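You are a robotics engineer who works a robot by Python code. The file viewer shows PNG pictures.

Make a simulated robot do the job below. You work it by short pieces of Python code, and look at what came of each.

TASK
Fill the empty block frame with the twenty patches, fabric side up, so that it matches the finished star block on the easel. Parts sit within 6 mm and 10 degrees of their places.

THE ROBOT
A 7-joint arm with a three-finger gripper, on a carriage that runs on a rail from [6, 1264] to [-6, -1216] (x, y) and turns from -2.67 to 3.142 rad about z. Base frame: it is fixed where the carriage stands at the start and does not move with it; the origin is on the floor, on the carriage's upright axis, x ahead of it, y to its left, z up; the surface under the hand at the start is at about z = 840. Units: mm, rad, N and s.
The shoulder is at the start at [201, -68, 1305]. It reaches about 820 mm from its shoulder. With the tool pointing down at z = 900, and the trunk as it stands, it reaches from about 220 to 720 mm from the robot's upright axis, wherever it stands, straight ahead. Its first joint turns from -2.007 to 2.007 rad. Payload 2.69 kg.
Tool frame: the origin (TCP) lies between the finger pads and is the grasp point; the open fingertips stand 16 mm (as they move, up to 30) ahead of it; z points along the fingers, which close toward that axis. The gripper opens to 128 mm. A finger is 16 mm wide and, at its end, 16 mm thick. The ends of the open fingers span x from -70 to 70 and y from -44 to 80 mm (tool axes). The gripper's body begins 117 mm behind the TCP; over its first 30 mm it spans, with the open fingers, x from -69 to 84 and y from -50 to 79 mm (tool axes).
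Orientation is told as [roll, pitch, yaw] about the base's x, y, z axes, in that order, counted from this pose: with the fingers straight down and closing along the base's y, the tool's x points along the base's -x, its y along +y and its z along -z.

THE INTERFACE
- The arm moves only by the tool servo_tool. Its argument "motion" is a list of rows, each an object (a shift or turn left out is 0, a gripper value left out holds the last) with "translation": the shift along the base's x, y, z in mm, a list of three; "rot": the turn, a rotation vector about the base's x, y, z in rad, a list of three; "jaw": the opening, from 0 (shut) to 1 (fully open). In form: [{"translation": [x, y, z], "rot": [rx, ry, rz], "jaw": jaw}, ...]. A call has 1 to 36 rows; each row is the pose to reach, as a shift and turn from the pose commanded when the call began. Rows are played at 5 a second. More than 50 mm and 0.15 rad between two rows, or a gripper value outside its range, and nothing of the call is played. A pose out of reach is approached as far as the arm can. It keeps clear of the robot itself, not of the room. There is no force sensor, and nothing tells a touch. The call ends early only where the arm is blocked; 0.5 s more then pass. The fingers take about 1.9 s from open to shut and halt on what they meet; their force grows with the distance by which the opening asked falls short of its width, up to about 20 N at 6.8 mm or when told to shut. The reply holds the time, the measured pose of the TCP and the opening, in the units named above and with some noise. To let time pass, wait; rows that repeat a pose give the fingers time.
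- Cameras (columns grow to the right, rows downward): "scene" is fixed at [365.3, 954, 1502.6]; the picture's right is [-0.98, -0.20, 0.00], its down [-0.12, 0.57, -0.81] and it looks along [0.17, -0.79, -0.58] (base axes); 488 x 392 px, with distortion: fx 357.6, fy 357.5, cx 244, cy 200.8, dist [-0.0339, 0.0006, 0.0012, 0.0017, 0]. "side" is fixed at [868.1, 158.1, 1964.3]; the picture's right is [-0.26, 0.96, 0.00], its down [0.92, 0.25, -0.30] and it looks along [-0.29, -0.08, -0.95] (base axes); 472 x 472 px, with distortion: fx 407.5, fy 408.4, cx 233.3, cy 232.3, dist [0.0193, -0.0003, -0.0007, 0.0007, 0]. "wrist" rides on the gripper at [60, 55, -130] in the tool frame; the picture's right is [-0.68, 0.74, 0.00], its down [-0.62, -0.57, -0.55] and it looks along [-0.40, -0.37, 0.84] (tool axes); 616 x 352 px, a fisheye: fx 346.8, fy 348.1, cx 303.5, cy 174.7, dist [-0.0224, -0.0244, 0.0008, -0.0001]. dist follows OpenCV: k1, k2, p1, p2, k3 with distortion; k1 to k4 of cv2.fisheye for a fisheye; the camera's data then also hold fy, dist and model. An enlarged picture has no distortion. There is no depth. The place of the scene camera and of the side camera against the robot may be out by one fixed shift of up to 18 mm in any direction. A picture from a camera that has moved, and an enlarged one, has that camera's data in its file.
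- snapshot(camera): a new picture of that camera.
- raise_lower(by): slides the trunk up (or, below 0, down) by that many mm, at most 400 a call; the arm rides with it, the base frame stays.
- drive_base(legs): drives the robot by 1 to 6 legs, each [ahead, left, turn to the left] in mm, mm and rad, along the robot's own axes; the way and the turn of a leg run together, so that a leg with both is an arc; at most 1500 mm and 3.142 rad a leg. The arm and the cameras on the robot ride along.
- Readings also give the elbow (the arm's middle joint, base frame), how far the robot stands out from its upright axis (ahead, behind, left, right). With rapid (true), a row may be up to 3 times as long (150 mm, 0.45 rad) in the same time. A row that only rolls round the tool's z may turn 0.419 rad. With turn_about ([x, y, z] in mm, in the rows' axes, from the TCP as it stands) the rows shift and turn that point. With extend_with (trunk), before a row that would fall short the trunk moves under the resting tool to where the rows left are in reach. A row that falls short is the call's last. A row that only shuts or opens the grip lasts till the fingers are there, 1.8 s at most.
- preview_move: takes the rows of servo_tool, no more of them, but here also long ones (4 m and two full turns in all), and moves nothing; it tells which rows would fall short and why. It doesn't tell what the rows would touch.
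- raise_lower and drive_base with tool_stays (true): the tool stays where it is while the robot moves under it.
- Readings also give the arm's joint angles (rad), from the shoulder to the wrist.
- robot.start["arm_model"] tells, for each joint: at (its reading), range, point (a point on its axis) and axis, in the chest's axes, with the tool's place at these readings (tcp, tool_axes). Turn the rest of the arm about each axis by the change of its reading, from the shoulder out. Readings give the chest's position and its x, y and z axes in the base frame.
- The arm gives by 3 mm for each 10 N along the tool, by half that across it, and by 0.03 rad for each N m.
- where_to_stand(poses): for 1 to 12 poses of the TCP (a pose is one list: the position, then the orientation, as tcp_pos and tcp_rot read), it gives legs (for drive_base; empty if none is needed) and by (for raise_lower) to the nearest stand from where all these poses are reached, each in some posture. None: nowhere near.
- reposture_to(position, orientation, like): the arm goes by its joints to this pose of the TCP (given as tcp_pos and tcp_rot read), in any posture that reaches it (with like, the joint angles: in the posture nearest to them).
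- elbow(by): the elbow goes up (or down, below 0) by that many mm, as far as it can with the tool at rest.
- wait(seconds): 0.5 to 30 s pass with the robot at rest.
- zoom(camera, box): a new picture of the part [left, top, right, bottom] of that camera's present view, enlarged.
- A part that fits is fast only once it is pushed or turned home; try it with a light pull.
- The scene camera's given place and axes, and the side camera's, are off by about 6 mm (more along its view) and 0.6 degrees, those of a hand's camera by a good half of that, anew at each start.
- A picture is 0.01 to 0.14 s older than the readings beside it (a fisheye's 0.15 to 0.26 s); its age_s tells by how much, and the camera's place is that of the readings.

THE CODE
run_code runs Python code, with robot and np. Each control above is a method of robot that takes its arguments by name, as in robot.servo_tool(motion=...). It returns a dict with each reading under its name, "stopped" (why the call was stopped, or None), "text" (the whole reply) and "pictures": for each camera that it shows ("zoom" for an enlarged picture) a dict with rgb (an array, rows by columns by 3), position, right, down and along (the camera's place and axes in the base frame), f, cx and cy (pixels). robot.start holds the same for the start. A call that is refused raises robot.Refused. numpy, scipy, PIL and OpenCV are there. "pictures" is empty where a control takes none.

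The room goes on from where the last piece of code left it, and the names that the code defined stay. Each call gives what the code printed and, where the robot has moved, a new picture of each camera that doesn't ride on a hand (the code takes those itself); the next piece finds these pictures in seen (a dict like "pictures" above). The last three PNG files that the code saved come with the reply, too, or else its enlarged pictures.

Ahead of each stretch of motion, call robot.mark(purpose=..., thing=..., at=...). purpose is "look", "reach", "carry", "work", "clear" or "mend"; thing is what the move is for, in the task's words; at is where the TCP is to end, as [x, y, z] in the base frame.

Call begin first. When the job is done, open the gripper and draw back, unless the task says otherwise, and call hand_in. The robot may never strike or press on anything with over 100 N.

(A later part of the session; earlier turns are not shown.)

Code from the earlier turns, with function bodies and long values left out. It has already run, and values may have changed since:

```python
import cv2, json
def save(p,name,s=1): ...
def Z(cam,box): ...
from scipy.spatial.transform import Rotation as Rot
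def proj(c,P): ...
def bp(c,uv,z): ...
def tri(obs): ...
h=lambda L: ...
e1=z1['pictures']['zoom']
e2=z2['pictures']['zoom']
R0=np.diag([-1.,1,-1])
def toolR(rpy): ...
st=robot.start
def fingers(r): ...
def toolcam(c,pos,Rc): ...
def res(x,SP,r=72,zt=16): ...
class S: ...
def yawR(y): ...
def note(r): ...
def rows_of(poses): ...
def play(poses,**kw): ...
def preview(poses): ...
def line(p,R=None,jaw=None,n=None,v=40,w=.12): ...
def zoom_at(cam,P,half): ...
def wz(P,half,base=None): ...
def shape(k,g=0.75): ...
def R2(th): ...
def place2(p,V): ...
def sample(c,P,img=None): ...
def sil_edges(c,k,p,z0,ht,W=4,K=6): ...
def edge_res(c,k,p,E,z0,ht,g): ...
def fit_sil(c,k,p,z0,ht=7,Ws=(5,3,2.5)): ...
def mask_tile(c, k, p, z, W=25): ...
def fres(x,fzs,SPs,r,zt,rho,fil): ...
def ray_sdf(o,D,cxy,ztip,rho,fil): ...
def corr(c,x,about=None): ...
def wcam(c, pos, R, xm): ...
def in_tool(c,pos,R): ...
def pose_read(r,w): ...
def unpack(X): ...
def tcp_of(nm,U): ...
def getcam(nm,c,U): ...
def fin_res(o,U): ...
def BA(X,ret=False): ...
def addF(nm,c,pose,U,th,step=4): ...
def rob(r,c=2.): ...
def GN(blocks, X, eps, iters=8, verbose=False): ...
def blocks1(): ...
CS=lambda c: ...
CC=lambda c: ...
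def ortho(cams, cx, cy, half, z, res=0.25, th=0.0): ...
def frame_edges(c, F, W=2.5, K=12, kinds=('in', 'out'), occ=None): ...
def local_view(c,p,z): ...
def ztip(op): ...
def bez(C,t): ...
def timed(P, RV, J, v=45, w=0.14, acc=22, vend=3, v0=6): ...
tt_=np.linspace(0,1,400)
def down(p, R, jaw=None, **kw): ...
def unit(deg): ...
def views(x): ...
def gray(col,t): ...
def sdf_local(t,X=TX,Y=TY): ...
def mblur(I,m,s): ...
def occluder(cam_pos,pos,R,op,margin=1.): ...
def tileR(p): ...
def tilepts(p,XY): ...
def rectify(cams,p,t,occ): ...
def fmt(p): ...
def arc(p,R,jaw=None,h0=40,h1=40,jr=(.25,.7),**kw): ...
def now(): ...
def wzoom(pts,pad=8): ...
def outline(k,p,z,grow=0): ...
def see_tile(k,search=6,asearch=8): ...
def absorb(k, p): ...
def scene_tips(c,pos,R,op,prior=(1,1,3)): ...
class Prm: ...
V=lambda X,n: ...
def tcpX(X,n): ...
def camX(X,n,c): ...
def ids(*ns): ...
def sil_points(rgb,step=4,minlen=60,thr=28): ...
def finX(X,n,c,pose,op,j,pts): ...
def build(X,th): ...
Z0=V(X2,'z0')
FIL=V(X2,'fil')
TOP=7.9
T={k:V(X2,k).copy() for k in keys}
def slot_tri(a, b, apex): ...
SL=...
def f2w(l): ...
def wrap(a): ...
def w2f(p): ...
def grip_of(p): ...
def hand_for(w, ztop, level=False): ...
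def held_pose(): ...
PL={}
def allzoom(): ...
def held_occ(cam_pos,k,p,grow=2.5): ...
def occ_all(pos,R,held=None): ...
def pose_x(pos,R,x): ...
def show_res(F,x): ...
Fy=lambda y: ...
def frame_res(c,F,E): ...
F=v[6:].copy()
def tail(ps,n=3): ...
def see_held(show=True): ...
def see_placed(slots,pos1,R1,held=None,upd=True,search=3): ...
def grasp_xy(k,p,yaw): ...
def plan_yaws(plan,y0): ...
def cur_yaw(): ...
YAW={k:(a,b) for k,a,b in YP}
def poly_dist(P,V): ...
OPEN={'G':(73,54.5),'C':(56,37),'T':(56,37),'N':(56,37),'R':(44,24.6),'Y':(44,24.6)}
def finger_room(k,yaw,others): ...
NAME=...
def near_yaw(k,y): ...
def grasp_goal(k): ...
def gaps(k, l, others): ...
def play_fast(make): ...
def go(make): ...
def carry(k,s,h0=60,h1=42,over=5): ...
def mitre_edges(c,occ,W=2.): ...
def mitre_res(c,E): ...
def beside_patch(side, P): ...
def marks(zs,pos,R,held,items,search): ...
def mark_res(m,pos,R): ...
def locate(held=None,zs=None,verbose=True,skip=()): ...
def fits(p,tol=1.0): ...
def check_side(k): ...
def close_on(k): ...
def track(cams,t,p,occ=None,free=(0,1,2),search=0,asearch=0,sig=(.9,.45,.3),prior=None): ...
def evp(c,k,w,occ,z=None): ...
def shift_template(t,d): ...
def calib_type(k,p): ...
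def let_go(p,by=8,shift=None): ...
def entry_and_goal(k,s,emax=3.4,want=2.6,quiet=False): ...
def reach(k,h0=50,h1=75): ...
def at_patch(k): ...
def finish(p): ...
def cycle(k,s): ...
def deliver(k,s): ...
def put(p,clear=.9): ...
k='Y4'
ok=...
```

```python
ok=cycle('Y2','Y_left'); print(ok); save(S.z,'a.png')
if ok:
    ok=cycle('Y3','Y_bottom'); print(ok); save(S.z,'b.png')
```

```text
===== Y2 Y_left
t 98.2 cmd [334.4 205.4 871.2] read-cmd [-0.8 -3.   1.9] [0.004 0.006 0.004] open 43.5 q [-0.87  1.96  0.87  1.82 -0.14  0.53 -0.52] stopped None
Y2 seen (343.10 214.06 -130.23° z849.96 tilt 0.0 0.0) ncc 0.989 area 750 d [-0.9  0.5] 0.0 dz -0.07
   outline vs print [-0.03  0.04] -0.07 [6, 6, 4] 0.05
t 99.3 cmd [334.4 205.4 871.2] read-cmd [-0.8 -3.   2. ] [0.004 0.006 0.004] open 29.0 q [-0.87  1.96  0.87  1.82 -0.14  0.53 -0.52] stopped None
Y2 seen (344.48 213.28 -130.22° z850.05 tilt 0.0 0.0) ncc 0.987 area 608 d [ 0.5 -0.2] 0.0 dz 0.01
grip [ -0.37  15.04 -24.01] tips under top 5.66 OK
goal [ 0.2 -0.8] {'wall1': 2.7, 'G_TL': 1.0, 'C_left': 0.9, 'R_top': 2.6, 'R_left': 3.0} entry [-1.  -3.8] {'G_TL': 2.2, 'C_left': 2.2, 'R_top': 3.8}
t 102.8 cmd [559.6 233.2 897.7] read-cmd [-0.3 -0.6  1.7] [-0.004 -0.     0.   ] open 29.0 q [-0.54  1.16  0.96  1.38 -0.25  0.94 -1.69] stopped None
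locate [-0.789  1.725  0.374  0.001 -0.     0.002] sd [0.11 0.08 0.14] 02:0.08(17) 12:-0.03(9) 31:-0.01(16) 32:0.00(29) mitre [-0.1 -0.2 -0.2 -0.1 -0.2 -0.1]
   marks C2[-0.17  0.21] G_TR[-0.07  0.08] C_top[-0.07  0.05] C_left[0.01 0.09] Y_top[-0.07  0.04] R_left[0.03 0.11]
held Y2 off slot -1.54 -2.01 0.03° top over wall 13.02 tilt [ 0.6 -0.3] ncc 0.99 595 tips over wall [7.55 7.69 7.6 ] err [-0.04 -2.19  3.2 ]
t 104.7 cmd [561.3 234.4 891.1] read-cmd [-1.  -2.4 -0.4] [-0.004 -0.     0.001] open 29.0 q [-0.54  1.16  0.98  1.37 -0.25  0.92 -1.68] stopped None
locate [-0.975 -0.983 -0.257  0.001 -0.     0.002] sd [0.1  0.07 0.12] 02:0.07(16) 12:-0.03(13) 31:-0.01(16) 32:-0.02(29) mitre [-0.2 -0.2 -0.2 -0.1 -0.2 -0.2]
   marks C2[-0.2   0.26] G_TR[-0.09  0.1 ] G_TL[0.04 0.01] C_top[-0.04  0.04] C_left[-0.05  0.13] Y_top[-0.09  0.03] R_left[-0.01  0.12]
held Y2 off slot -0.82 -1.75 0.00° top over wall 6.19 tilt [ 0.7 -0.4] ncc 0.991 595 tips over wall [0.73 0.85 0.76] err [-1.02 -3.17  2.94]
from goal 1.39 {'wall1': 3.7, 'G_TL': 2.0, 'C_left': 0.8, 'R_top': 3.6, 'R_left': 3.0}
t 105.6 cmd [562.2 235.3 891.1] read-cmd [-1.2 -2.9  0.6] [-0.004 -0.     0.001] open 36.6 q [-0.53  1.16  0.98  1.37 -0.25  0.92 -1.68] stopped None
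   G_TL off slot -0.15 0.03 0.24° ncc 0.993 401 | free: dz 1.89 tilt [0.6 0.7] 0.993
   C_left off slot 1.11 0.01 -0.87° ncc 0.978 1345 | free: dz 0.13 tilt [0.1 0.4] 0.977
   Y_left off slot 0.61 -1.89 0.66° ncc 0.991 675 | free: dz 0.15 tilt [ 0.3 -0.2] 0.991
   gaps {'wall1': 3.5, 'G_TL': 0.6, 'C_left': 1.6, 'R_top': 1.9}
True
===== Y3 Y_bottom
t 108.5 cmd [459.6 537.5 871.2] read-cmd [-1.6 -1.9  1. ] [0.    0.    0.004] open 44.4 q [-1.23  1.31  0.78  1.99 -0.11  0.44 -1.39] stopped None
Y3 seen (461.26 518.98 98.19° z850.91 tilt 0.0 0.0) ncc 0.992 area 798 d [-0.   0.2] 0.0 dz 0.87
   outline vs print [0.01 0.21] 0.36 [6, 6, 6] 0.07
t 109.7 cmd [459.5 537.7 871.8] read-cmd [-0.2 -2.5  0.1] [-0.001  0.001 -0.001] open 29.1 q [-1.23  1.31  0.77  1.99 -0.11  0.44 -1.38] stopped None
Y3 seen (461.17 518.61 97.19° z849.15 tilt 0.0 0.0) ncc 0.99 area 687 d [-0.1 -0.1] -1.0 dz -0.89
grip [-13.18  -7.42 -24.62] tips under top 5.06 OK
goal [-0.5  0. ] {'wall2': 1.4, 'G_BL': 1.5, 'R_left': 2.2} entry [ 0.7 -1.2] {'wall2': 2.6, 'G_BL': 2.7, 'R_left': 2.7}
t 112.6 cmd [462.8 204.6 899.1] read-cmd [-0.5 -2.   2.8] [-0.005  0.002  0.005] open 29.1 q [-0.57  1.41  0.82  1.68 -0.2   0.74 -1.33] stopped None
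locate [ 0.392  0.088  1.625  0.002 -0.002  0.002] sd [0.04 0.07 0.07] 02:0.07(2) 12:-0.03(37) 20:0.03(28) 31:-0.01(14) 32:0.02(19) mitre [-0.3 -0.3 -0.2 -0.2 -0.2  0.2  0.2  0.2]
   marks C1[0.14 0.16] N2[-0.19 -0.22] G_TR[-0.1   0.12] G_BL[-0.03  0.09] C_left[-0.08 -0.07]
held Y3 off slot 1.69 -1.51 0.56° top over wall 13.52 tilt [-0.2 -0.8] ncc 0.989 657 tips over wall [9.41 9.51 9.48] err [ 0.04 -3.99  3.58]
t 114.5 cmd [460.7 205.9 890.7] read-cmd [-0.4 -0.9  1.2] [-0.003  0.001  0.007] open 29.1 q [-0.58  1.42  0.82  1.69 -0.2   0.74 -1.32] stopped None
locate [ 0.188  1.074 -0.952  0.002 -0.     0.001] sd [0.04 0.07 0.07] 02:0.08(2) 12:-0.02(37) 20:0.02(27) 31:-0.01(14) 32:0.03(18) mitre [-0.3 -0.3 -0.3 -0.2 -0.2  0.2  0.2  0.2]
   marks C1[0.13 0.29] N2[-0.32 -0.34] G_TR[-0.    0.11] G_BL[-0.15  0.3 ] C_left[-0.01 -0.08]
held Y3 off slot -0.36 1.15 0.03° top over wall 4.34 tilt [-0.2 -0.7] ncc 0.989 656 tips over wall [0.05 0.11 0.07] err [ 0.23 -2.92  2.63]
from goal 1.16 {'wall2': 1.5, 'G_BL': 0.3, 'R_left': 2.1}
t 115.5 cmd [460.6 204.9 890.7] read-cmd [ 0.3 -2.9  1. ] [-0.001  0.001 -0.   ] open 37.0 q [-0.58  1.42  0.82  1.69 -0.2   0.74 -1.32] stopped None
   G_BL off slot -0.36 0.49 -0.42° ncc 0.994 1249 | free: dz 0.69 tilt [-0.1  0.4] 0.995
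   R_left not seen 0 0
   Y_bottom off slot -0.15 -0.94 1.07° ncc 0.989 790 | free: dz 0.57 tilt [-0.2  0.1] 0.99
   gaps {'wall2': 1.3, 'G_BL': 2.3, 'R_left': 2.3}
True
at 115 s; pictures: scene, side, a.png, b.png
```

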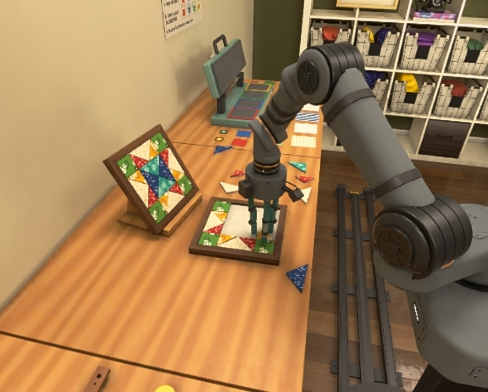

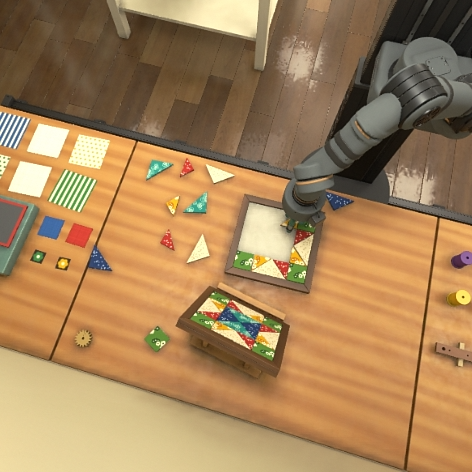

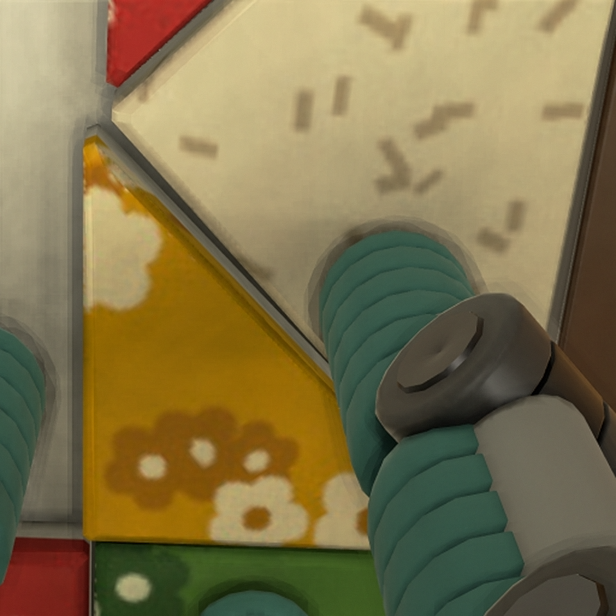

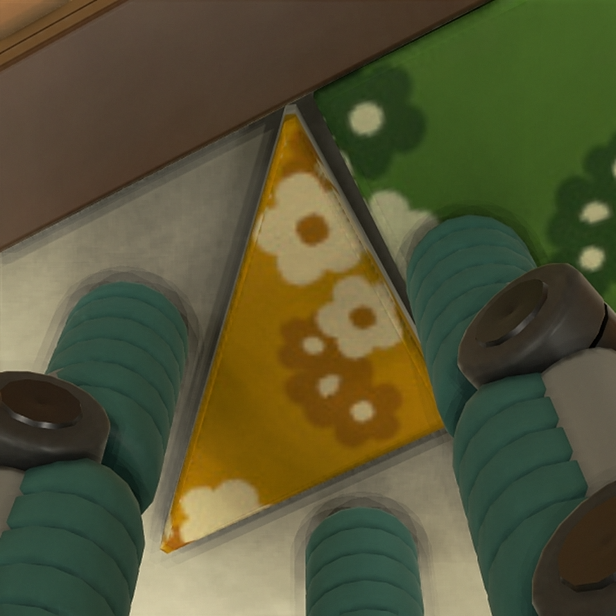

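```python
BIAS={'N_left':(0,1.1),'T_top':(1.0,.8),'T_bottom':(-.8,.8),'C_bottom':(-.55,0),'C_right':(0,-.55),'R_bottom':(-.5,0),'R_right':(0,-.5),'Y_right':(0,-.5),'G_BR':(-.45,-.45)}
def entry_and_goal(k,s,emax=4.6,want=2.7):
    others=[o for o in PL if o!=s]; goal=SL[s]+[*BIAS[s],0]
    near=[o for o,v in gaps(k,SL[s],others).items() if v<9 and not o.startswith('wall')]
    best=(1e9,); gs=np.arange(-emax,emax+.01,.2)
    for a in gs:
        for b in gs:
            if np.hypot(a,b)>emax: continue
            g=gaps(k,goal+[a,b,0],near); cost=.015*(a*a+b*b)+sum(max(0,want-v)**2 for v in g.values())
            if cost<best[0]: best=(cost,a,b)
    ent=goal+[best[1],best[2],0]; sh=lambda l:{o:round(float(v),1) for o,v in gaps(k,l,near).items() if v<4}
    if S.said!=s: print('goal',(goal-SL[s])[:2].round(2),sh(goal),'entry',(ent-SL[s])[:2].round(2),sh(ent))
    S.said=s; return ent,goal
def at_patch(k):
    p,i=see_tile(k); S.p=p
    if not(i['ncc']>.9 and np.linalg.norm(p[:2]-T[k][:2])<3.6 and abs(p[3]-Z0-TOP)<2.2): print('NOT AS EXPECTED'); return False
    p=calib_type(k,p); d=np.r_[p[:2]-T[k][:2],p[3]-Z0-TOP]; S.fix=None; absorb(k,p)
    if d[2]<-.7 or d[2]>1.4 or np.linalg.norm(d[:2])>2.2:
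        g,y=grasp_goal(k); tgt=g-S.err; S.fix=(S.pos+(tgt-S.pos)*.75,yawR(y))
    return True
ok=cycle('N2','N_left'); print(ok); save(S.z,'a.png')
```

```text
===== N2 N_left
t 118.1 cmd [357.1 315.8 871.4] read-cmd [ 1.2 -0.6 -0.4] [0.003 0.003 0.002] open 56.5 q [-0.95  1.79  0.69  2.18 -0.08  0.32 -0.3 ] stopped None
N2 seen (335.99 312.15 -5.62° z851.40 tilt 0.0 0.0) ncc 0.997 area 1849 d [-0.5 -1.8] -0.0 dz 1.36
   outline vs print [ 0.16 -0.21] 0.0 [6, 6, 6] 0.14
   template corrected
t 119.5 cmd [357.1 315.8 871.4] read-cmd [ 1.2 -0.6 -0.3] [0.003 0.003 0.002] open 40.7 q [-0.95  1.79  0.69  2.18 -0.08  0.32 -0.3 ] stopped None
N2 seen (336.70 315.37 -6.37° z850.03 tilt 0.0 0.0) ncc 0.996 area 1656 d [0.1 1.6] -0.8 dz -0.0
grip [-18.48 -10.95 -22.93] tips under top 7.06 OK
goal [0.  1.1] {'G_TL': 2.5, 'G_BL': 3.1, 'C_left': 0.7, 'R_top': 3.9, 'R_left': 0.2, 'Y_left': -1.8, 'Y_bottom': 3.4} entry [ 0.  -3.3] {'R_top': 3.9, 'Y_left': 2.6, 'Y_bottom': 3.1}
t 122.8 cmd [526.1 194.9 897.8] read-cmd [ 1.3 -1.6  0.9] [-0.     0.001  0.006] open 41.2 q [-0.52  1.26  0.93  1.39 -0.25  0.96  1.05] stopped None
locate [ 0.1   -1.294  0.256 -0.    -0.    -0.001] sd [0.06 0.06 0.06] 02:0.05(5) 12:0.00(32) 21:-0.01(5) 22:-0.03(6) 31:-0.01(12) 32:0.01(27) mitre []
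   marks C2[0.2  0.06] G_TR[0.02 0.06] G_TL[-0.03 -0.08] C_top[0.04 0.08] C_left[-0.03 -0.  ] Y_top[-0.    0.08] R_top[-0.01  0.03] Y_left[-0.13 -0.11] Y_bottom[-0.17  0.05]
held N2 off slot -0.03 -4.65 0.22° top over wall 13.02 tilt [-0.3  0.1] ncc 0.995 1635 tips over wall [6.08 6.07 6.13] err [ 1.08 -3.43  1.82]
t 124.7 cmd [525.9 200.6 892.8] read-cmd [ 1.  -1.4  0.4] [ 0.001 -0.003 -0.001] open 41.2 q [-0.55  1.28  0.94  1.4  -0.25  0.94  1.07] stopped None
locate [-0.242  1.202  0.395 -0.001  0.004  0.003] sd [0.05 0.06 0.06] 02:0.05(5) 12:-0.00(33) 21:-0.03(5) 22:-0.01(6) 31:-0.01(18) 32:0.02(28) mitre []
   marks C2[0.23 0.11] G_TR[0.02 0.06] G_TL[-0.04 -0.08] C_top[0.05 0.08] C_left[-0.06 -0.06] Y_top[0.01 0.07] R_top[-0.01  0.02] Y_left[-0.14 -0.11] Y_bottom[-0.21  0.05]
held N2 off slot -0.13 2.35 -0.22° top over wall 8.29 tilt [-0.3  0.1] ncc 0.995 1634 tips over wall [1.37 1.39 1.43] err [ 0.84 -2.23  2.22]
from goal 1.25 {'G_TL': 2.6, 'G_BL': 3.0, 'C_left': -0.5, 'R_left': -1.1, 'Y_left': -3.0}
DOES NOT FIT
False
at 125 s; pictures: scene, side, a.png
```

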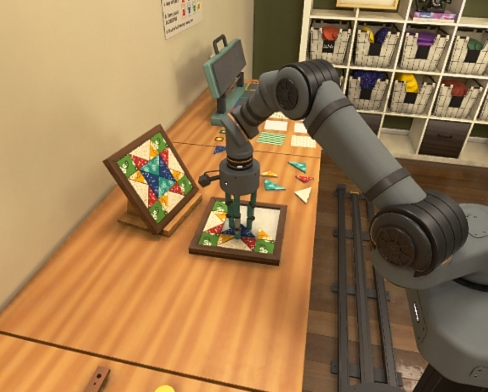

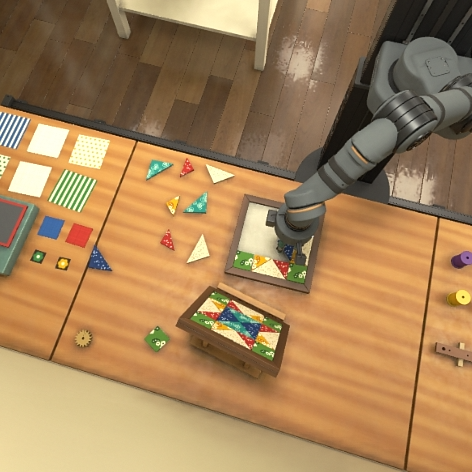

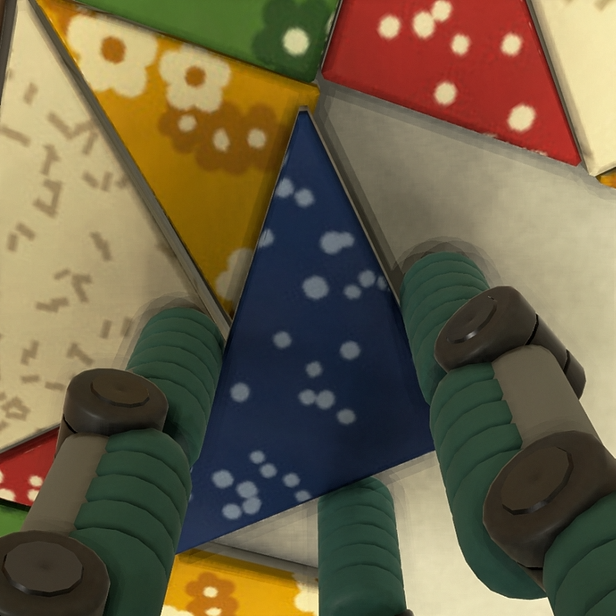

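```python
p=S.p
robot.mark(purpose='mend',thing=NAME['N'],at=[float(v) for v in hand_for(f2w(S.goal),p[3]-1.4)[0]+S.err])
he,hR=hand_for(f2w(SL['N_left']+[0,-2.8,0]),p[3]-1.4)
play(tail([(S.pos+(he-S.pos)*[.6,.6,0],hR,S.jaw),(he+[0,0,1.4],hR,S.jaw),(he,hR,S.jaw)]))
p=see_held()
if p[3]-F[5]<7.4 and (w2f(p)-SL['N_left'])[1]<-.9:
    hg,hR=hand_for(f2w(SL['N_left']+[0,.7,0]),p[3]); a=S.pos.copy()
    play(tail([(a+(hg-a)*f,hR,S.jaw) for f in(.35,.8,1)]))
    p=see_held(); o=see_placed(['Y_left','C_left','R_left'],S.pos+S.err,S.Rm,held=p,search=4)
save(wzoom(outline('N',p[:3],p[3],15)),'a.png',1.3)
```

```text
t 126.0 cmd [526.2 195.5 891.4] read-cmd [-1.  -1.4  1. ] [-0.002  0.001  0.006] open 41.2 q [-0.53  1.27  0.94  1.39 -0.25  0.94  1.05] stopped None
locate [-0.628 -0.715  0.451  0.002  0.     0.001] sd [0.05 0.06 0.05] 02:0.05(5) 12:-0.00(32) 21:-0.03(6) 22:-0.02(7) 31:-0.01(14) 32:0.01(28) mitre []
   marks C2[0.21 0.08] G_TR[0.02 0.07] G_TL[-0.04 -0.06] C_top[0.05 0.09] C_left[-0.03  0.  ] Y_top[0.   0.07] R_top[-0.01  0.03] Y_left[-0.14 -0.12] Y_bottom[-0.19  0.06]
held N2 off slot -0.72 -3.52 0.28° top over wall 7.42 tilt [-0.3  0.1] ncc 0.995 1635 tips over wall [0.42 0.44 0.47] err [ 0.21 -2.94  2.67]
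at 126 s; pictures: scene, side, a.png
```

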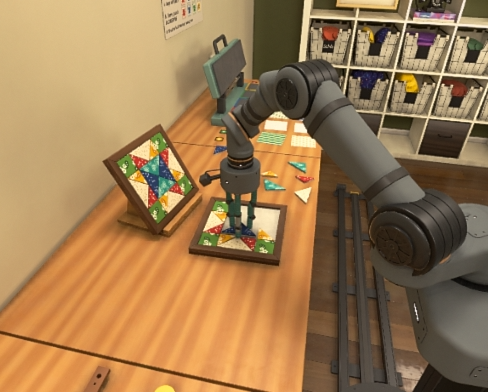

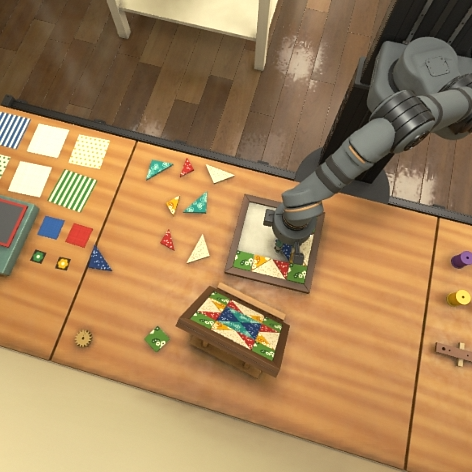

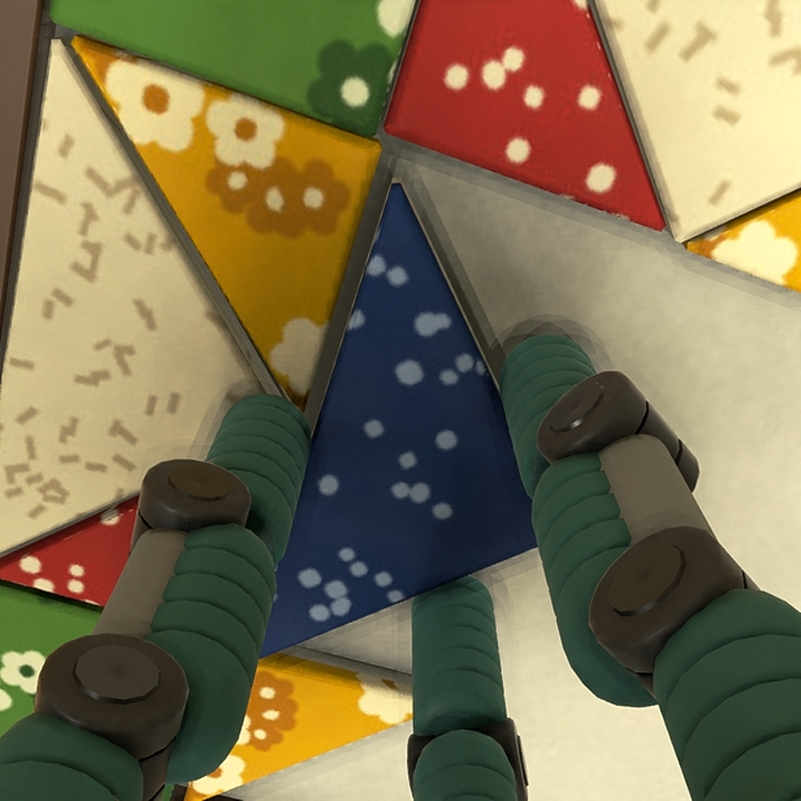

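```python
hg,hR=hand_for(f2w(SL['N_left']+[0,.3,0]),p[3]-.7); a=S.pos.copy()
play(tail([(a+(hg-a)*f,hR,S.jaw) for f in([.1,.1,1],[.5,.5,1],[.85,.85,1],[1,1,1])]))
p=see_held(); o=see_placed(['Y_left','C_left','R_left'],S.pos+S.err,S.Rm,held=p,search=4)
save(wzoom(outline('N',p[:3],p[3],15)),'a.png',1.3)
```

```text
t 127.5 cmd [526.7 199.3 890.7] read-cmd [-0.8 -2.1  0.2] [ 0.002 -0.     0.002] open 41.2 q [-0.54  1.27  0.94  1.4  -0.25  0.94  1.06] stopped None
locate [-0.535 -0.725  0.074 -0.001  0.001  0.001] sd [0.05 0.06 0.06] 02:0.05(5) 12:-0.02(33) 21:-0.03(5) 22:-0.01(6) 31:-0.02(16) 32:0.01(28) mitre []
   marks C2[0.21 0.19] G_TR[0.03 0.03] G_TL[-0.02 -0.14] C_top[0.05 0.03] C_left[-0.04  0.1 ] Y_top[0.01 0.03] R_top[-0.   -0.03] Y_left[-0.15  0.27] Y_bottom[-0.21  0.04]
held N2 off slot -0.47 -0.37 -0.24° top over wall 6.75 tilt [-0.2  0. ] ncc 0.995 1634 tips over wall [-0.21 -0.15 -0.18] err [-0.33 -3.67  2.74]
   Y_left off slot 0.54 -1.54 0.06° ncc 0.992 796 | free: dz 0.22 tilt [-0.4 -0. ] 0.992
   C_left off slot 1.04 0.13 -0.81° ncc 0.99 1446 | free: dz -0.02 tilt [0.  0.1] 0.99
   R_left not seen 0 0
at 128 s; pictures: scene, side, a.png
```

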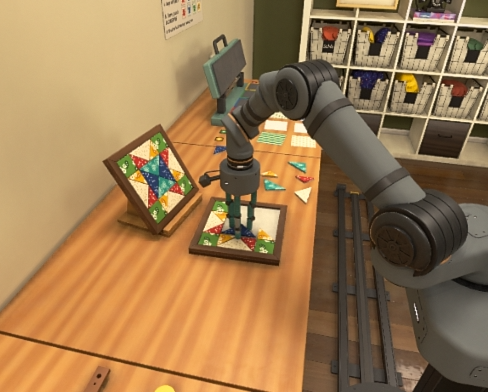

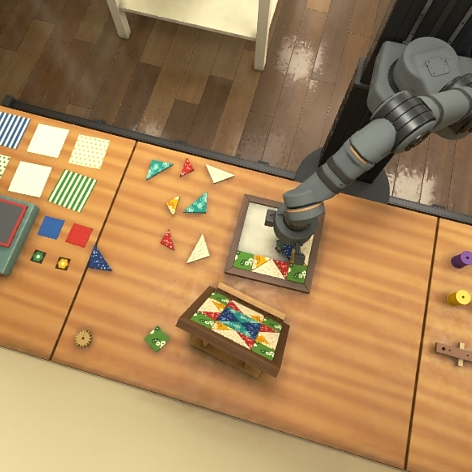

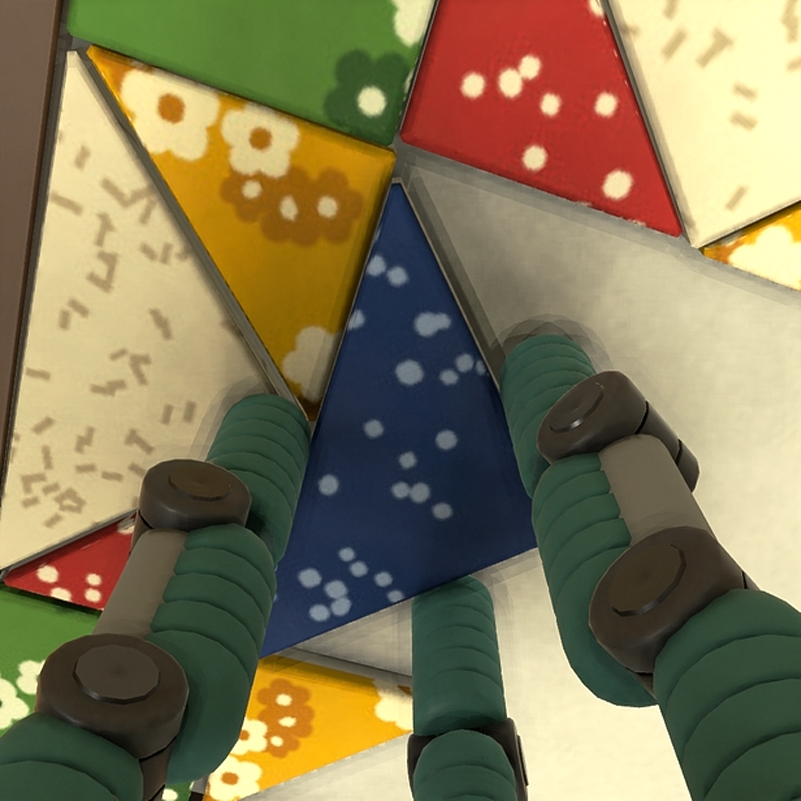

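```python
S.goal=SL['N_left']+[0,.8,0]
hg,hR=hand_for(f2w(S.goal),p[3]); a=S.pos.copy()
play(tail([(a+(hg-a)*f,hR,S.jaw) for f in(.6,1)]))
p=see_held()
if p[3]-F[5]<7.4 and np.linalg.norm((w2f(p)-S.goal)[:2])<1.1: print(let_go(p))
save(wzoom(outline('N',p[:3],p[3],15)),'a.png',1.3)
```

```text
t 128.6 cmd [527.3 200.5 890.7] read-cmd [-1.3 -1.3  0.4] [ 0.003 -0.003  0.005] open 41.2 q [-0.54  1.27  0.94  1.4  -0.24  0.93  1.06] stopped None
locate [-0.132  0.208 -0.098 -0.001  0.002  0.002] sd [0.05 0.06 0.06] 02:0.05(6) 12:-0.02(33) 21:-0.01(5) 22:-0.03(6) 31:-0.03(16) 32:0.01(28) mitre []
   marks C2[0.22 0.15] G_TR[0.01 0.04] G_TL[-0.06 -0.16] C_top[0.04 0.04] C_left[-0.05  0.22] Y_top[-0.01  0.03] R_top[-0.03 -0.02] Y_left[0.05 1.48] Y_bottom[-0.23  0.04]
held N2 off slot -0.16 1.01 0.23° top over wall 6.73 tilt [-0.2 -0. ] ncc 0.996 1636 tips over wall [-0.28 -0.21 -0.34] err [-0.46 -3.46  2.65]
t 129.2 cmd [527.3 200.5 890.7] read-cmd [-1.5 -1.3  0.2] [ 0.005 -0.004  0.005] open 49.0 q [-0.54  1.27  0.94  1.4  -0.24  0.94  1.05] stopped None
   C_left off slot 0.77 0.36 -0.46° ncc 0.989 1185 | free: dz 0.23 tilt [0.1 0.1] 0.99
   R_left not seen 0 0
   Y_left off slot 0.60 -0.01 0.09° ncc 0.992 798 | free: dz 0.22 tilt [-0.3  0. ] 0.992
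   N_left off slot 0.01 -0.27 -0.30° ncc 0.995 1831 | free: dz 0.33 tilt [-0.1 -0. ] 0.996
   gaps {'G_TL': 2.5, 'G_BL': 3.1, 'C_left': 2.4, 'R_top': 3.9, 'R_left': 1.5, 'Y_left': 1.7, 'Y_bottom': 3.2}
True
at 129 s; pictures: scene, side, a.png
```

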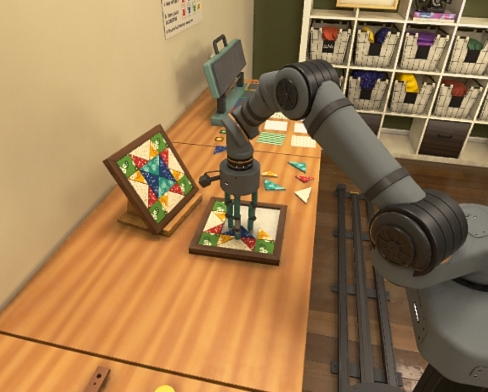

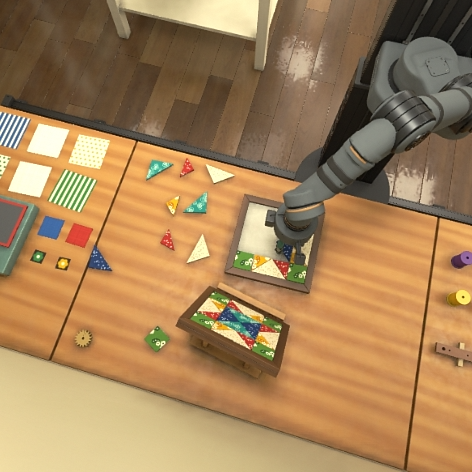

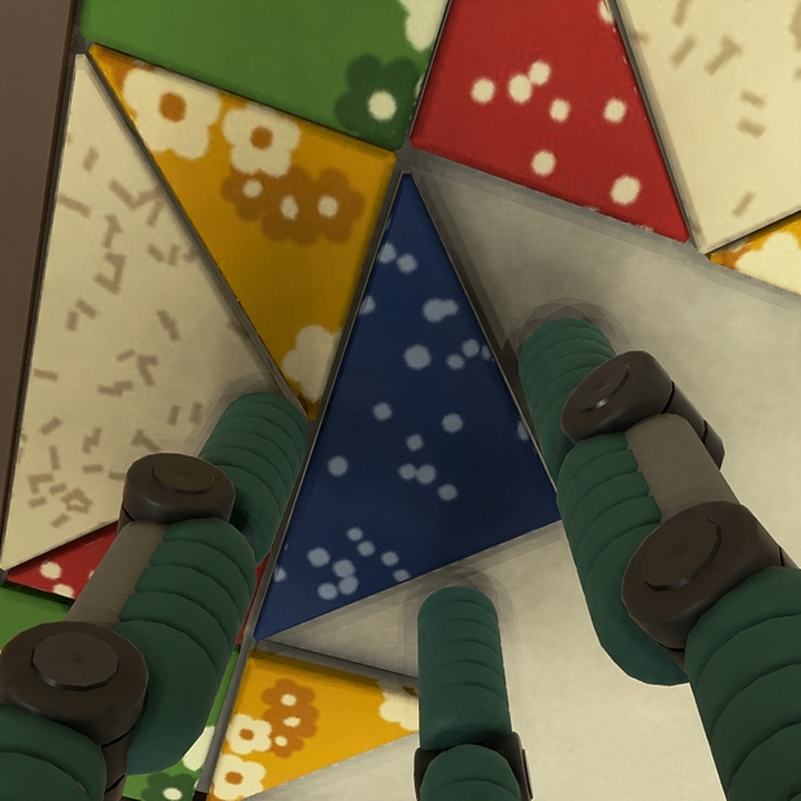

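```python
up=S.pos+[0,0,55]
robot.mark(purpose='clear',thing=NAME['N'],at=[float(v) for v in up+S.err])
r=play(line(up,v=25))
robot.mark(purpose='reach',thing=NAME['G'],at=[865.,-73.,880.])
r=robot.drive_base(legs=[[0,-588,0]],tool_stays=True); print(r['text']); S.last=r
# easel outline from the start pictures, corrected cameras
eo_c=[(88,137),(260,28),(378,224),(252,359)]; eo_s=[(397,378),(26,204),(143,75),(436,220)]
EO=np.array([tri([(CC(e1),a),(CS(e2),b)])[0] for a,b in zip(eo_c,eo_s)]); print(EO.round(0))
print('easel foot',bp(CS(e2),[(172,82),(180,62),(72,282),(320,410)],Z0+15).round(0))
print('cutter',bp(CS(st['pictures']['side']),[(38,208),(10,275)],Z0+30).round(0))
```

```text
t 130.5 cmd [527.3 200.5 945.7] read-cmd [-1.6 -1.7  0. ] [ 0.003 -0.003  0.005] open 49.0 q [-0.51  1.24  0.81  1.41 -0.28  1.07  1.02] stopped None
t: 142.6
tcp_pos: [522.4, 207.1, 947.2]
tcp_rot: [0.0, 0.004, -2.033]
opening: 49.0
joint angles: [-1.201, 0.698, 0.916, 1.189, -0.332, 1.213, 2.21]
elbow: [332.3, 99.7, 1315.6]
trunk travel left (down, up): [-786.0, 204.0]
robot x, y, heading: [2.0, -167.6, 0.006]
stands out: [626.0, 219.0, 1646.0, 1257.0]
chest position: [-1.3, -169.8, 1169.5]
chest axes: [[0.9999, 0.01, 0.0], [-0.01, 0.9999, -0.0003], [0.0, 0.0003, 1.0]]
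[[ 862.  238. 1069.]
 [ 819.   -2. 1068.]
 [ 697.   24.  866.]
 [ 742.  259.  865.]]
easel foot [[695.  45. 857.]
 [679.  47. 857.]
 [854.  16. 857.]
 [891. 210. 857.]]
cutter [[ 615. -510.  872.]
 [ 814. -504.  872.]]
at 143 s; pictures: scene, side
```

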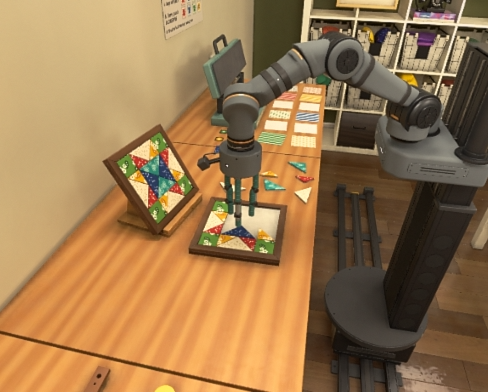

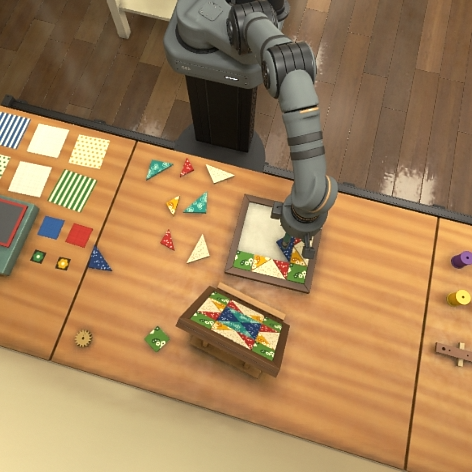

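```python
S.pos=np.array(r['tcp_pos']); S.err=np.zeros(3); S.R=yawR(np.degrees(r['tcp_rot'][2])); S.yaw=cur_yaw()
pos1,R1=locate(); print(pos1-S.pos,(R1*S.R.inv()).as_rotvec()); S.err=pos1-S.pos
o=see_placed(list(PL),pos1,R1,upd=False)
check_side('G4')
eu=(EO[1]-EO[0]); ev=(EO[3]-EO[0]); en=np.cross(eu,ev); en/=np.linalg.norm(en); en*=np.sign(en[0])
a_=np.linspace(0,1,25); EP=np.array([EO[0]+u*eu+v*ev+w*en for u in a_ for v in a_ for w in (0,22)]+[[x_,45-(x_-680)*.19,z_] for x_ in range(680,870,10) for z_ in (850,872)])
def hand_pts(op):
    pts=[((0,0,z_),56) for z_ in range(-145,-300,-15)]+[((50*np.cos(a),50*np.sin(a),-122),6) for a in np.arange(0,6.28,.4)]+[((60,55,-135),28),((-52,0,-140),28)]
    r_=op/2+8
    for f in fingers(1.): pts+=[((*(f*r_),z_),9) for z_ in range(20,-15,-10)]+[((*(f*(r_+7)),z_),15) for z_ in range(-15,-70,-15)]
    return np.array([p_ for p_,_ in pts],float),np.array([q_ for _,q_ in pts])
def easel_gap(ps):
    out=[]
    for p_,R_,j in ps:
        H,rad=hand_pts(j*128); W=p_+S.err+R_.apply(H@R0.T); out.append((np.linalg.norm(W[:,None]-EP[None],axis=2).min(1)-rad).min())
    return np.round(out)
TILT,PSI=31,-5
RG=yawR(PSI)*Rot.from_euler('y',-TILT,degrees=True)*yawR(30)
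def tip_low(R_,op):
    # fillet centres of the three fingertips and their lowest points, from the TCP
    C=R_.apply(np.c_[fingers(op/2+8),np.full(3,ztip(op)-FIL)]@R0.T); s=np.linalg.norm(R_.apply([0,0,1])[:2]); return C,C[:,2]-(8-FIL)*s-FIL
for op in (90,80,66,58): C,lo=tip_low(RG,op); print(op,C[:2].mean(0).round(1),lo.round(1))
def g4_goal():
    C,lo=tip_low(RG,66); low=min(tip_low(RG,op)[1].min() for op in (88,80,72,66,58)); m=C[:2].mean(0)
    return np.r_[T['G4'][:2]-m[:2],Z0+1.0-low]
g=g4_goal(); print(g)
hov=g+[-8,-4,24]
rv=(RG*S.R.inv()).as_rotvec()
P=bez([S.pos,[535,-20,965],[600,-170,975],[760,-130,960],hov-S.err+[-25,-15,40],hov-S.err],tt_)
sm=lambda t:t*t*(3-2*t)
ys=S.yaw+(30-S.yaw)*sm(np.clip(tt_/.75,0,1)); ti=sm(np.clip((tt_-.3)/.6,0,1))
RV=np.array([(yawR(PSI*b)*Rot.from_euler('y',-TILT*b,degrees=True)*yawR(a)*S.R.inv()).as_rotvec() for a,b in zip(ys,ti)])
ps=tail(timed(P,RV,S.jaw+(88/128-S.jaw)*np.clip(tt_/.6,0,1),w=.125,acc=14,vend=2))
full=ps+[(g-S.err,RG,88/128)]
print(len(ps),preview(full)); print(easel_gap(full))
print(max(np.linalg.norm((b[1]*a[1].inv()).as_rotvec()) for a,b in zip(ps,ps[1:])))
```

```text
locate [ 0.841 -2.41   1.395 -0.001  0.001  0.001] sd [0.09 0.1  0.08] 02:0.05(8) 12:-0.02(28) 21:-0.00(6) 22:-0.01(6) 31:0.02(12) 32:-0.02(22) mitre [-0.2 -0.1 -0.1]
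   marks G_TR[0.03 0.06] G_TL[-0.05 -0.03] C_top[0.05 0.1 ] C_left[-0.  0.] Y_top[0.01 0.1 ] R_top[-0.01  0.  ] R_left[-0.13  0.5 ] Y_left[-0.04 -0.03] Y_bottom[-0.2 -0. ] N_left[0.04 0.02]
[ 0.841 -2.41   1.395] [ 0.003 -0.001  0.001]
   G_TR off slot 0.60 -0.70 0.17° ncc 0.999 1958 | free: dz 0.31 tilt [0.1 0. ] 0.999
   G_BL not seen 0 0
   C_top off slot 0.78 0.05 0.13° ncc 0.996 1849 | free: dz 0.41 tilt [ 0.1 -0.1] 0.996
   C_left off slot 0.69 0.32 -0.42° ncc 0.995 1835 | free: dz 0.30 tilt [0.  0.1] 0.996
   Y_top off slot 0.54 0.78 -0.34° ncc 0.998 798 | free: dz 0.29 tilt [-0.1 -0.1] 0.998
   R_top off slot 1.53 0.47 0.72° ncc 0.999 690 | free: dz 0.03 tilt [0.2 0.1] 0.999
   R_left off slot 0.39 0.42 -1.05° ncc 0.998 207 | free: dz -4.46 tilt [-0.3  2.9] 0.998
   Y_left off slot 0.56 -0.04 0.08° ncc 0.995 798 | free: dz 0.13 tilt [-0.3  0.1] 0.995
   Y_bottom off slot -0.47 -1.03 1.07° ncc 0.996 794 | free: dz 0.70 tilt [ 0.2 -0.1] 0.996
   N_left off slot -0.01 -0.32 -0.27° ncc 0.998 1683 | free: dz 0.52 tilt [-0.1 -0.1] 0.998
90 [-10.7   0.9 -33.7] [-39.1 -39.1   1.9]
80 [ -7.7   0.7 -33.7] [-39.1 -39.1  -2. ]
66 [ -4.    0.3 -33.2] [-38.6 -38.6  -6.9]
58 [ -2.    0.2 -32.6] [-38.  -38.   -9.4]
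[871.553 -72.838 882.245]
31 every row is in reach
[174. 164. 140. 119. 108. 104. 103. 103. 104. 100.  97.  94.  91.  88.  86.  83.  80.  76.  73.  68.  63.  58.  53.  43.  29.  22.  18.  16.  16.  16.  16.
  11.]
0.12339648344634245
at 143 s; pictures: scene, side, 616_zoom.png, 617_zoom.png, 618_zoom.png
```

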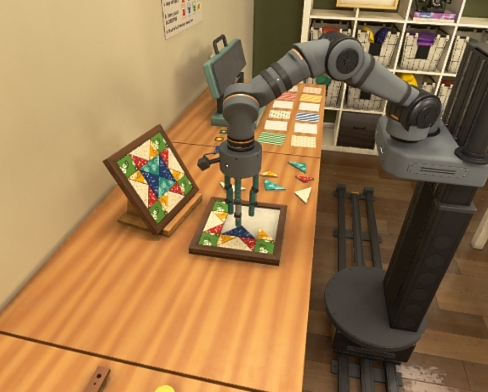

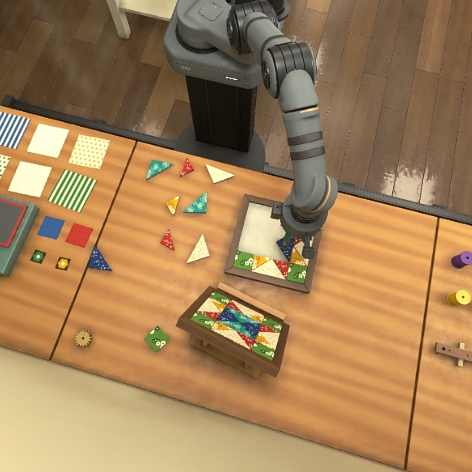

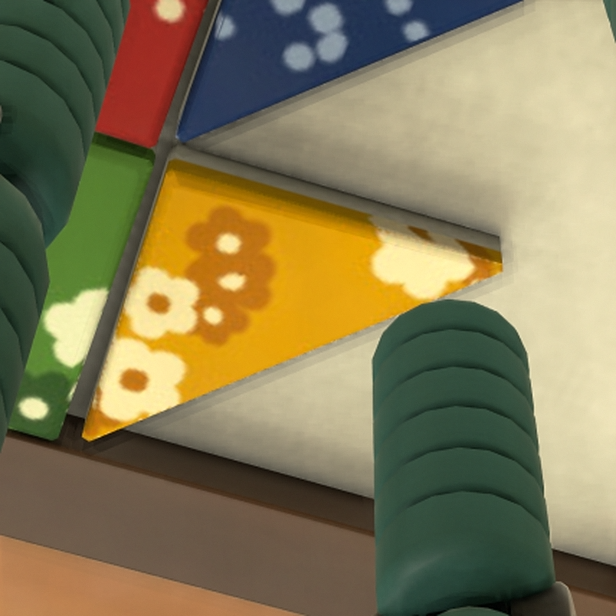

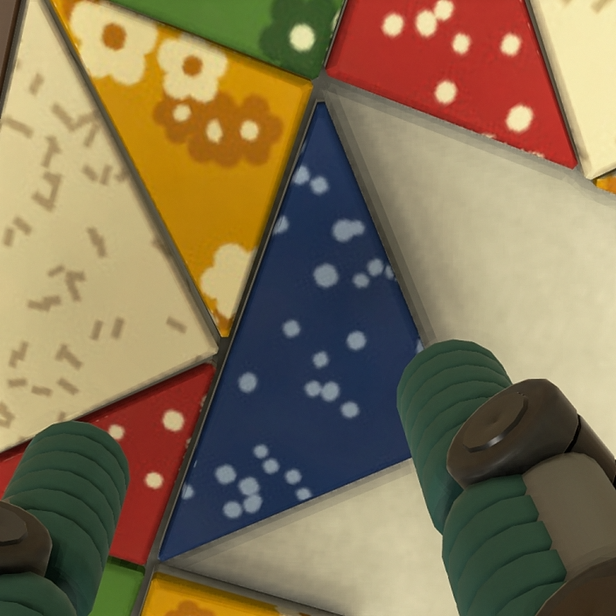

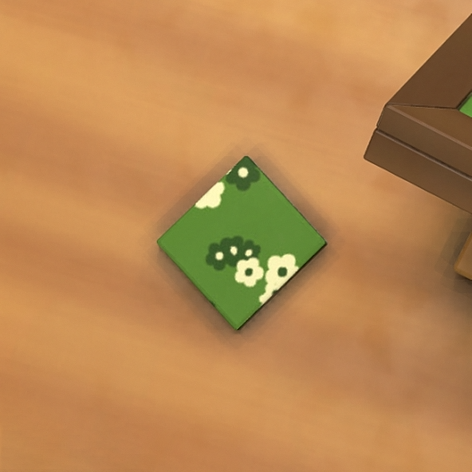

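```python
tp=S.pos+S.err
zb=zoom_at('scene',tp+[-2,19,200],48); c=CC(zb); im=cv2.resize(zb['rgb'],None,fx=2,fy=2,interpolation=cv2.INTER_CUBIC)
for z_,rad in ((117,50),(147,56),(180,56),(210,56),(280,45)):
    a=np.linspace(0,2*np.pi,60); u=(proj(c,np.c_[tp[0]+rad*np.cos(a),tp[1]+rad*np.sin(a),np.full(60,tp[2]+z_)])+.5)*2-.5; cv2.polylines(im,[np.round(u).astype(np.int32)],True,(255,0,0),1)
save(im,'a.png')
H,rad=hand_pts(88)
for PSI in (-5,0,3):
  for base_yaw in (30,150):
    RG=yawR(PSI)*Rot.from_euler('y',-TILT,degrees=True)*yawR(base_yaw)
    C,lo=tip_low(RG,66); m=C[np.argsort(lo)[:2]].mean(0); g=np.r_[T['G4'][:2]-m[:2],882.2]
    W=g+RG.apply(H@R0.T); d=np.linalg.norm(W[:,None]-EP[None],axis=2).min(1)-rad
    print(PSI,base_yaw,'body',d[:11].min().round(),'cam',d[27].round(),'box',d[28].round(),'fingers',d[29:].min().round(),'wrist',(g+RG.apply([0,0,280])).round())
```

```text
-5 30 body 11.0 cam 28.0 box 17.0 fingers 18.0 wrist [ 728.  -60. 1122.]
-5 150 body 11.0 cam 117.0 box 17.0 fingers 18.0 wrist [ 728.  -60. 1122.]
0 30 body 17.0 cam 39.0 box 18.0 fingers 22.0 wrist [ 727.  -72. 1122.]
0 150 body 17.0 cam 121.0 box 26.0 fingers 22.0 wrist [ 727.  -72. 1122.]
3 30 body 21.0 cam 46.0 box 20.0 fingers 24.0 wrist [ 728.  -80. 1122.]
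3 150 body 21.0 cam 123.0 box 32.0 fingers 24.0 wrist [ 728.  -80. 1122.]
at 143 s; pictures: a.png
```

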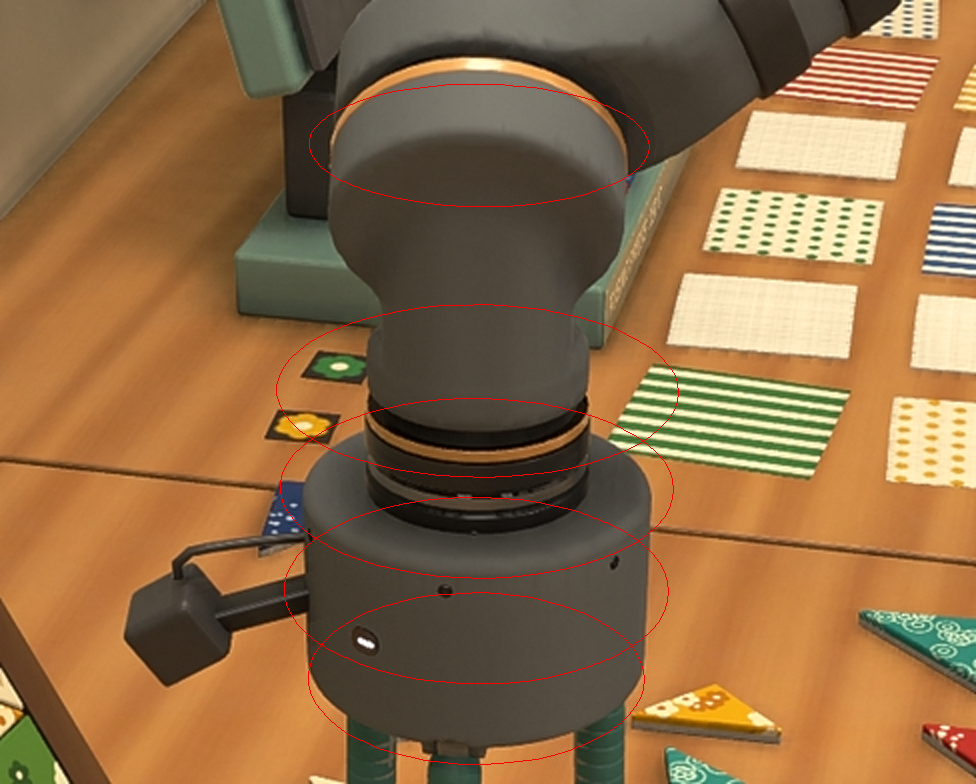

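```python
PSI=-2
RG=yawR(PSI)*Rot.from_euler('y',-TILT,degrees=True)*yawR(30)
g=g4_goal(); hov=g+[-8,-2,22]
P=bez([S.pos,[535,-20,965],[600,-160,975],[760,-125,960],hov-S.err+[-25,-15,40],hov-S.err],tt_)
RV=np.array([(yawR(PSI*b)*Rot.from_euler('y',-TILT*b,degrees=True)*yawR(a)*S.R.inv()).as_rotvec() for a,b in zip(ys,ti)])
ps=tail(timed(P,RV,S.jaw+(90/128-S.jaw)*np.clip(tt_/.6,0,1),w=.135,acc=14,vend=2))
full=ps+[(g-S.err,RG,90/128)]; pv=preview(full); print(len(ps),pv,easel_gap(full).min())
robot.mark(purpose='reach',thing=NAME['G'],at=[float(v) for v in g])
if 'every row is in reach' in pv:
    play(ps); p,i=see_tile('G4',10,6); print(S.last['text'])
    save(robot.snapshot(camera='wrist')['pictures']['wrist'],'a.png',2); save(Z('side',[90,240,230,380]),'b.png',2)
```

```text
30 every row is in reach 15.0
t 148.7 cmd [862.7 -72.2 902.8] read-cmd [ 0.9  0.1 -0.4] [-0.     0.005 -0.001] open 89.5 q [-0.34  0.25  1.33  0.65 -0.31  0.74 -0.5 ] stopped None
G4 seen (868.95 -75.14 -29.81° z850.03 tilt 0.0 0.0) ncc 0.994 area 1958 d [ 1.4 -2.6] -0.0 dz -0.0
t: 148.7
tcp_pos: [863.6, -72.1, 902.4]
tcp_rot: [-0.289, -0.458, 0.556]
opening: 89.5
joint angles: [-0.337, 0.25, 1.332, 0.648, -0.307, 0.737, -0.504]
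elbow: [494.8, -89.0, 1202.8]
joints allow a turn about the tool's z of: [3.665, -2.618]
trunk travel left (down, up): [-786.0, 204.0]
robot x, y, heading: [2.0, -167.6, 0.006]
stands out: [930.0, 218.0, 1646.0, 1257.0]
chest position: [-1.3, -170.2, 1169.9]
chest axes: [[1.0, 0.01, 0.0], [-0.01, 1.0, 0.0], [0.0, 0.0, 1.0]]
at 149 s; pictures: scene, side, a.png, b.png
```

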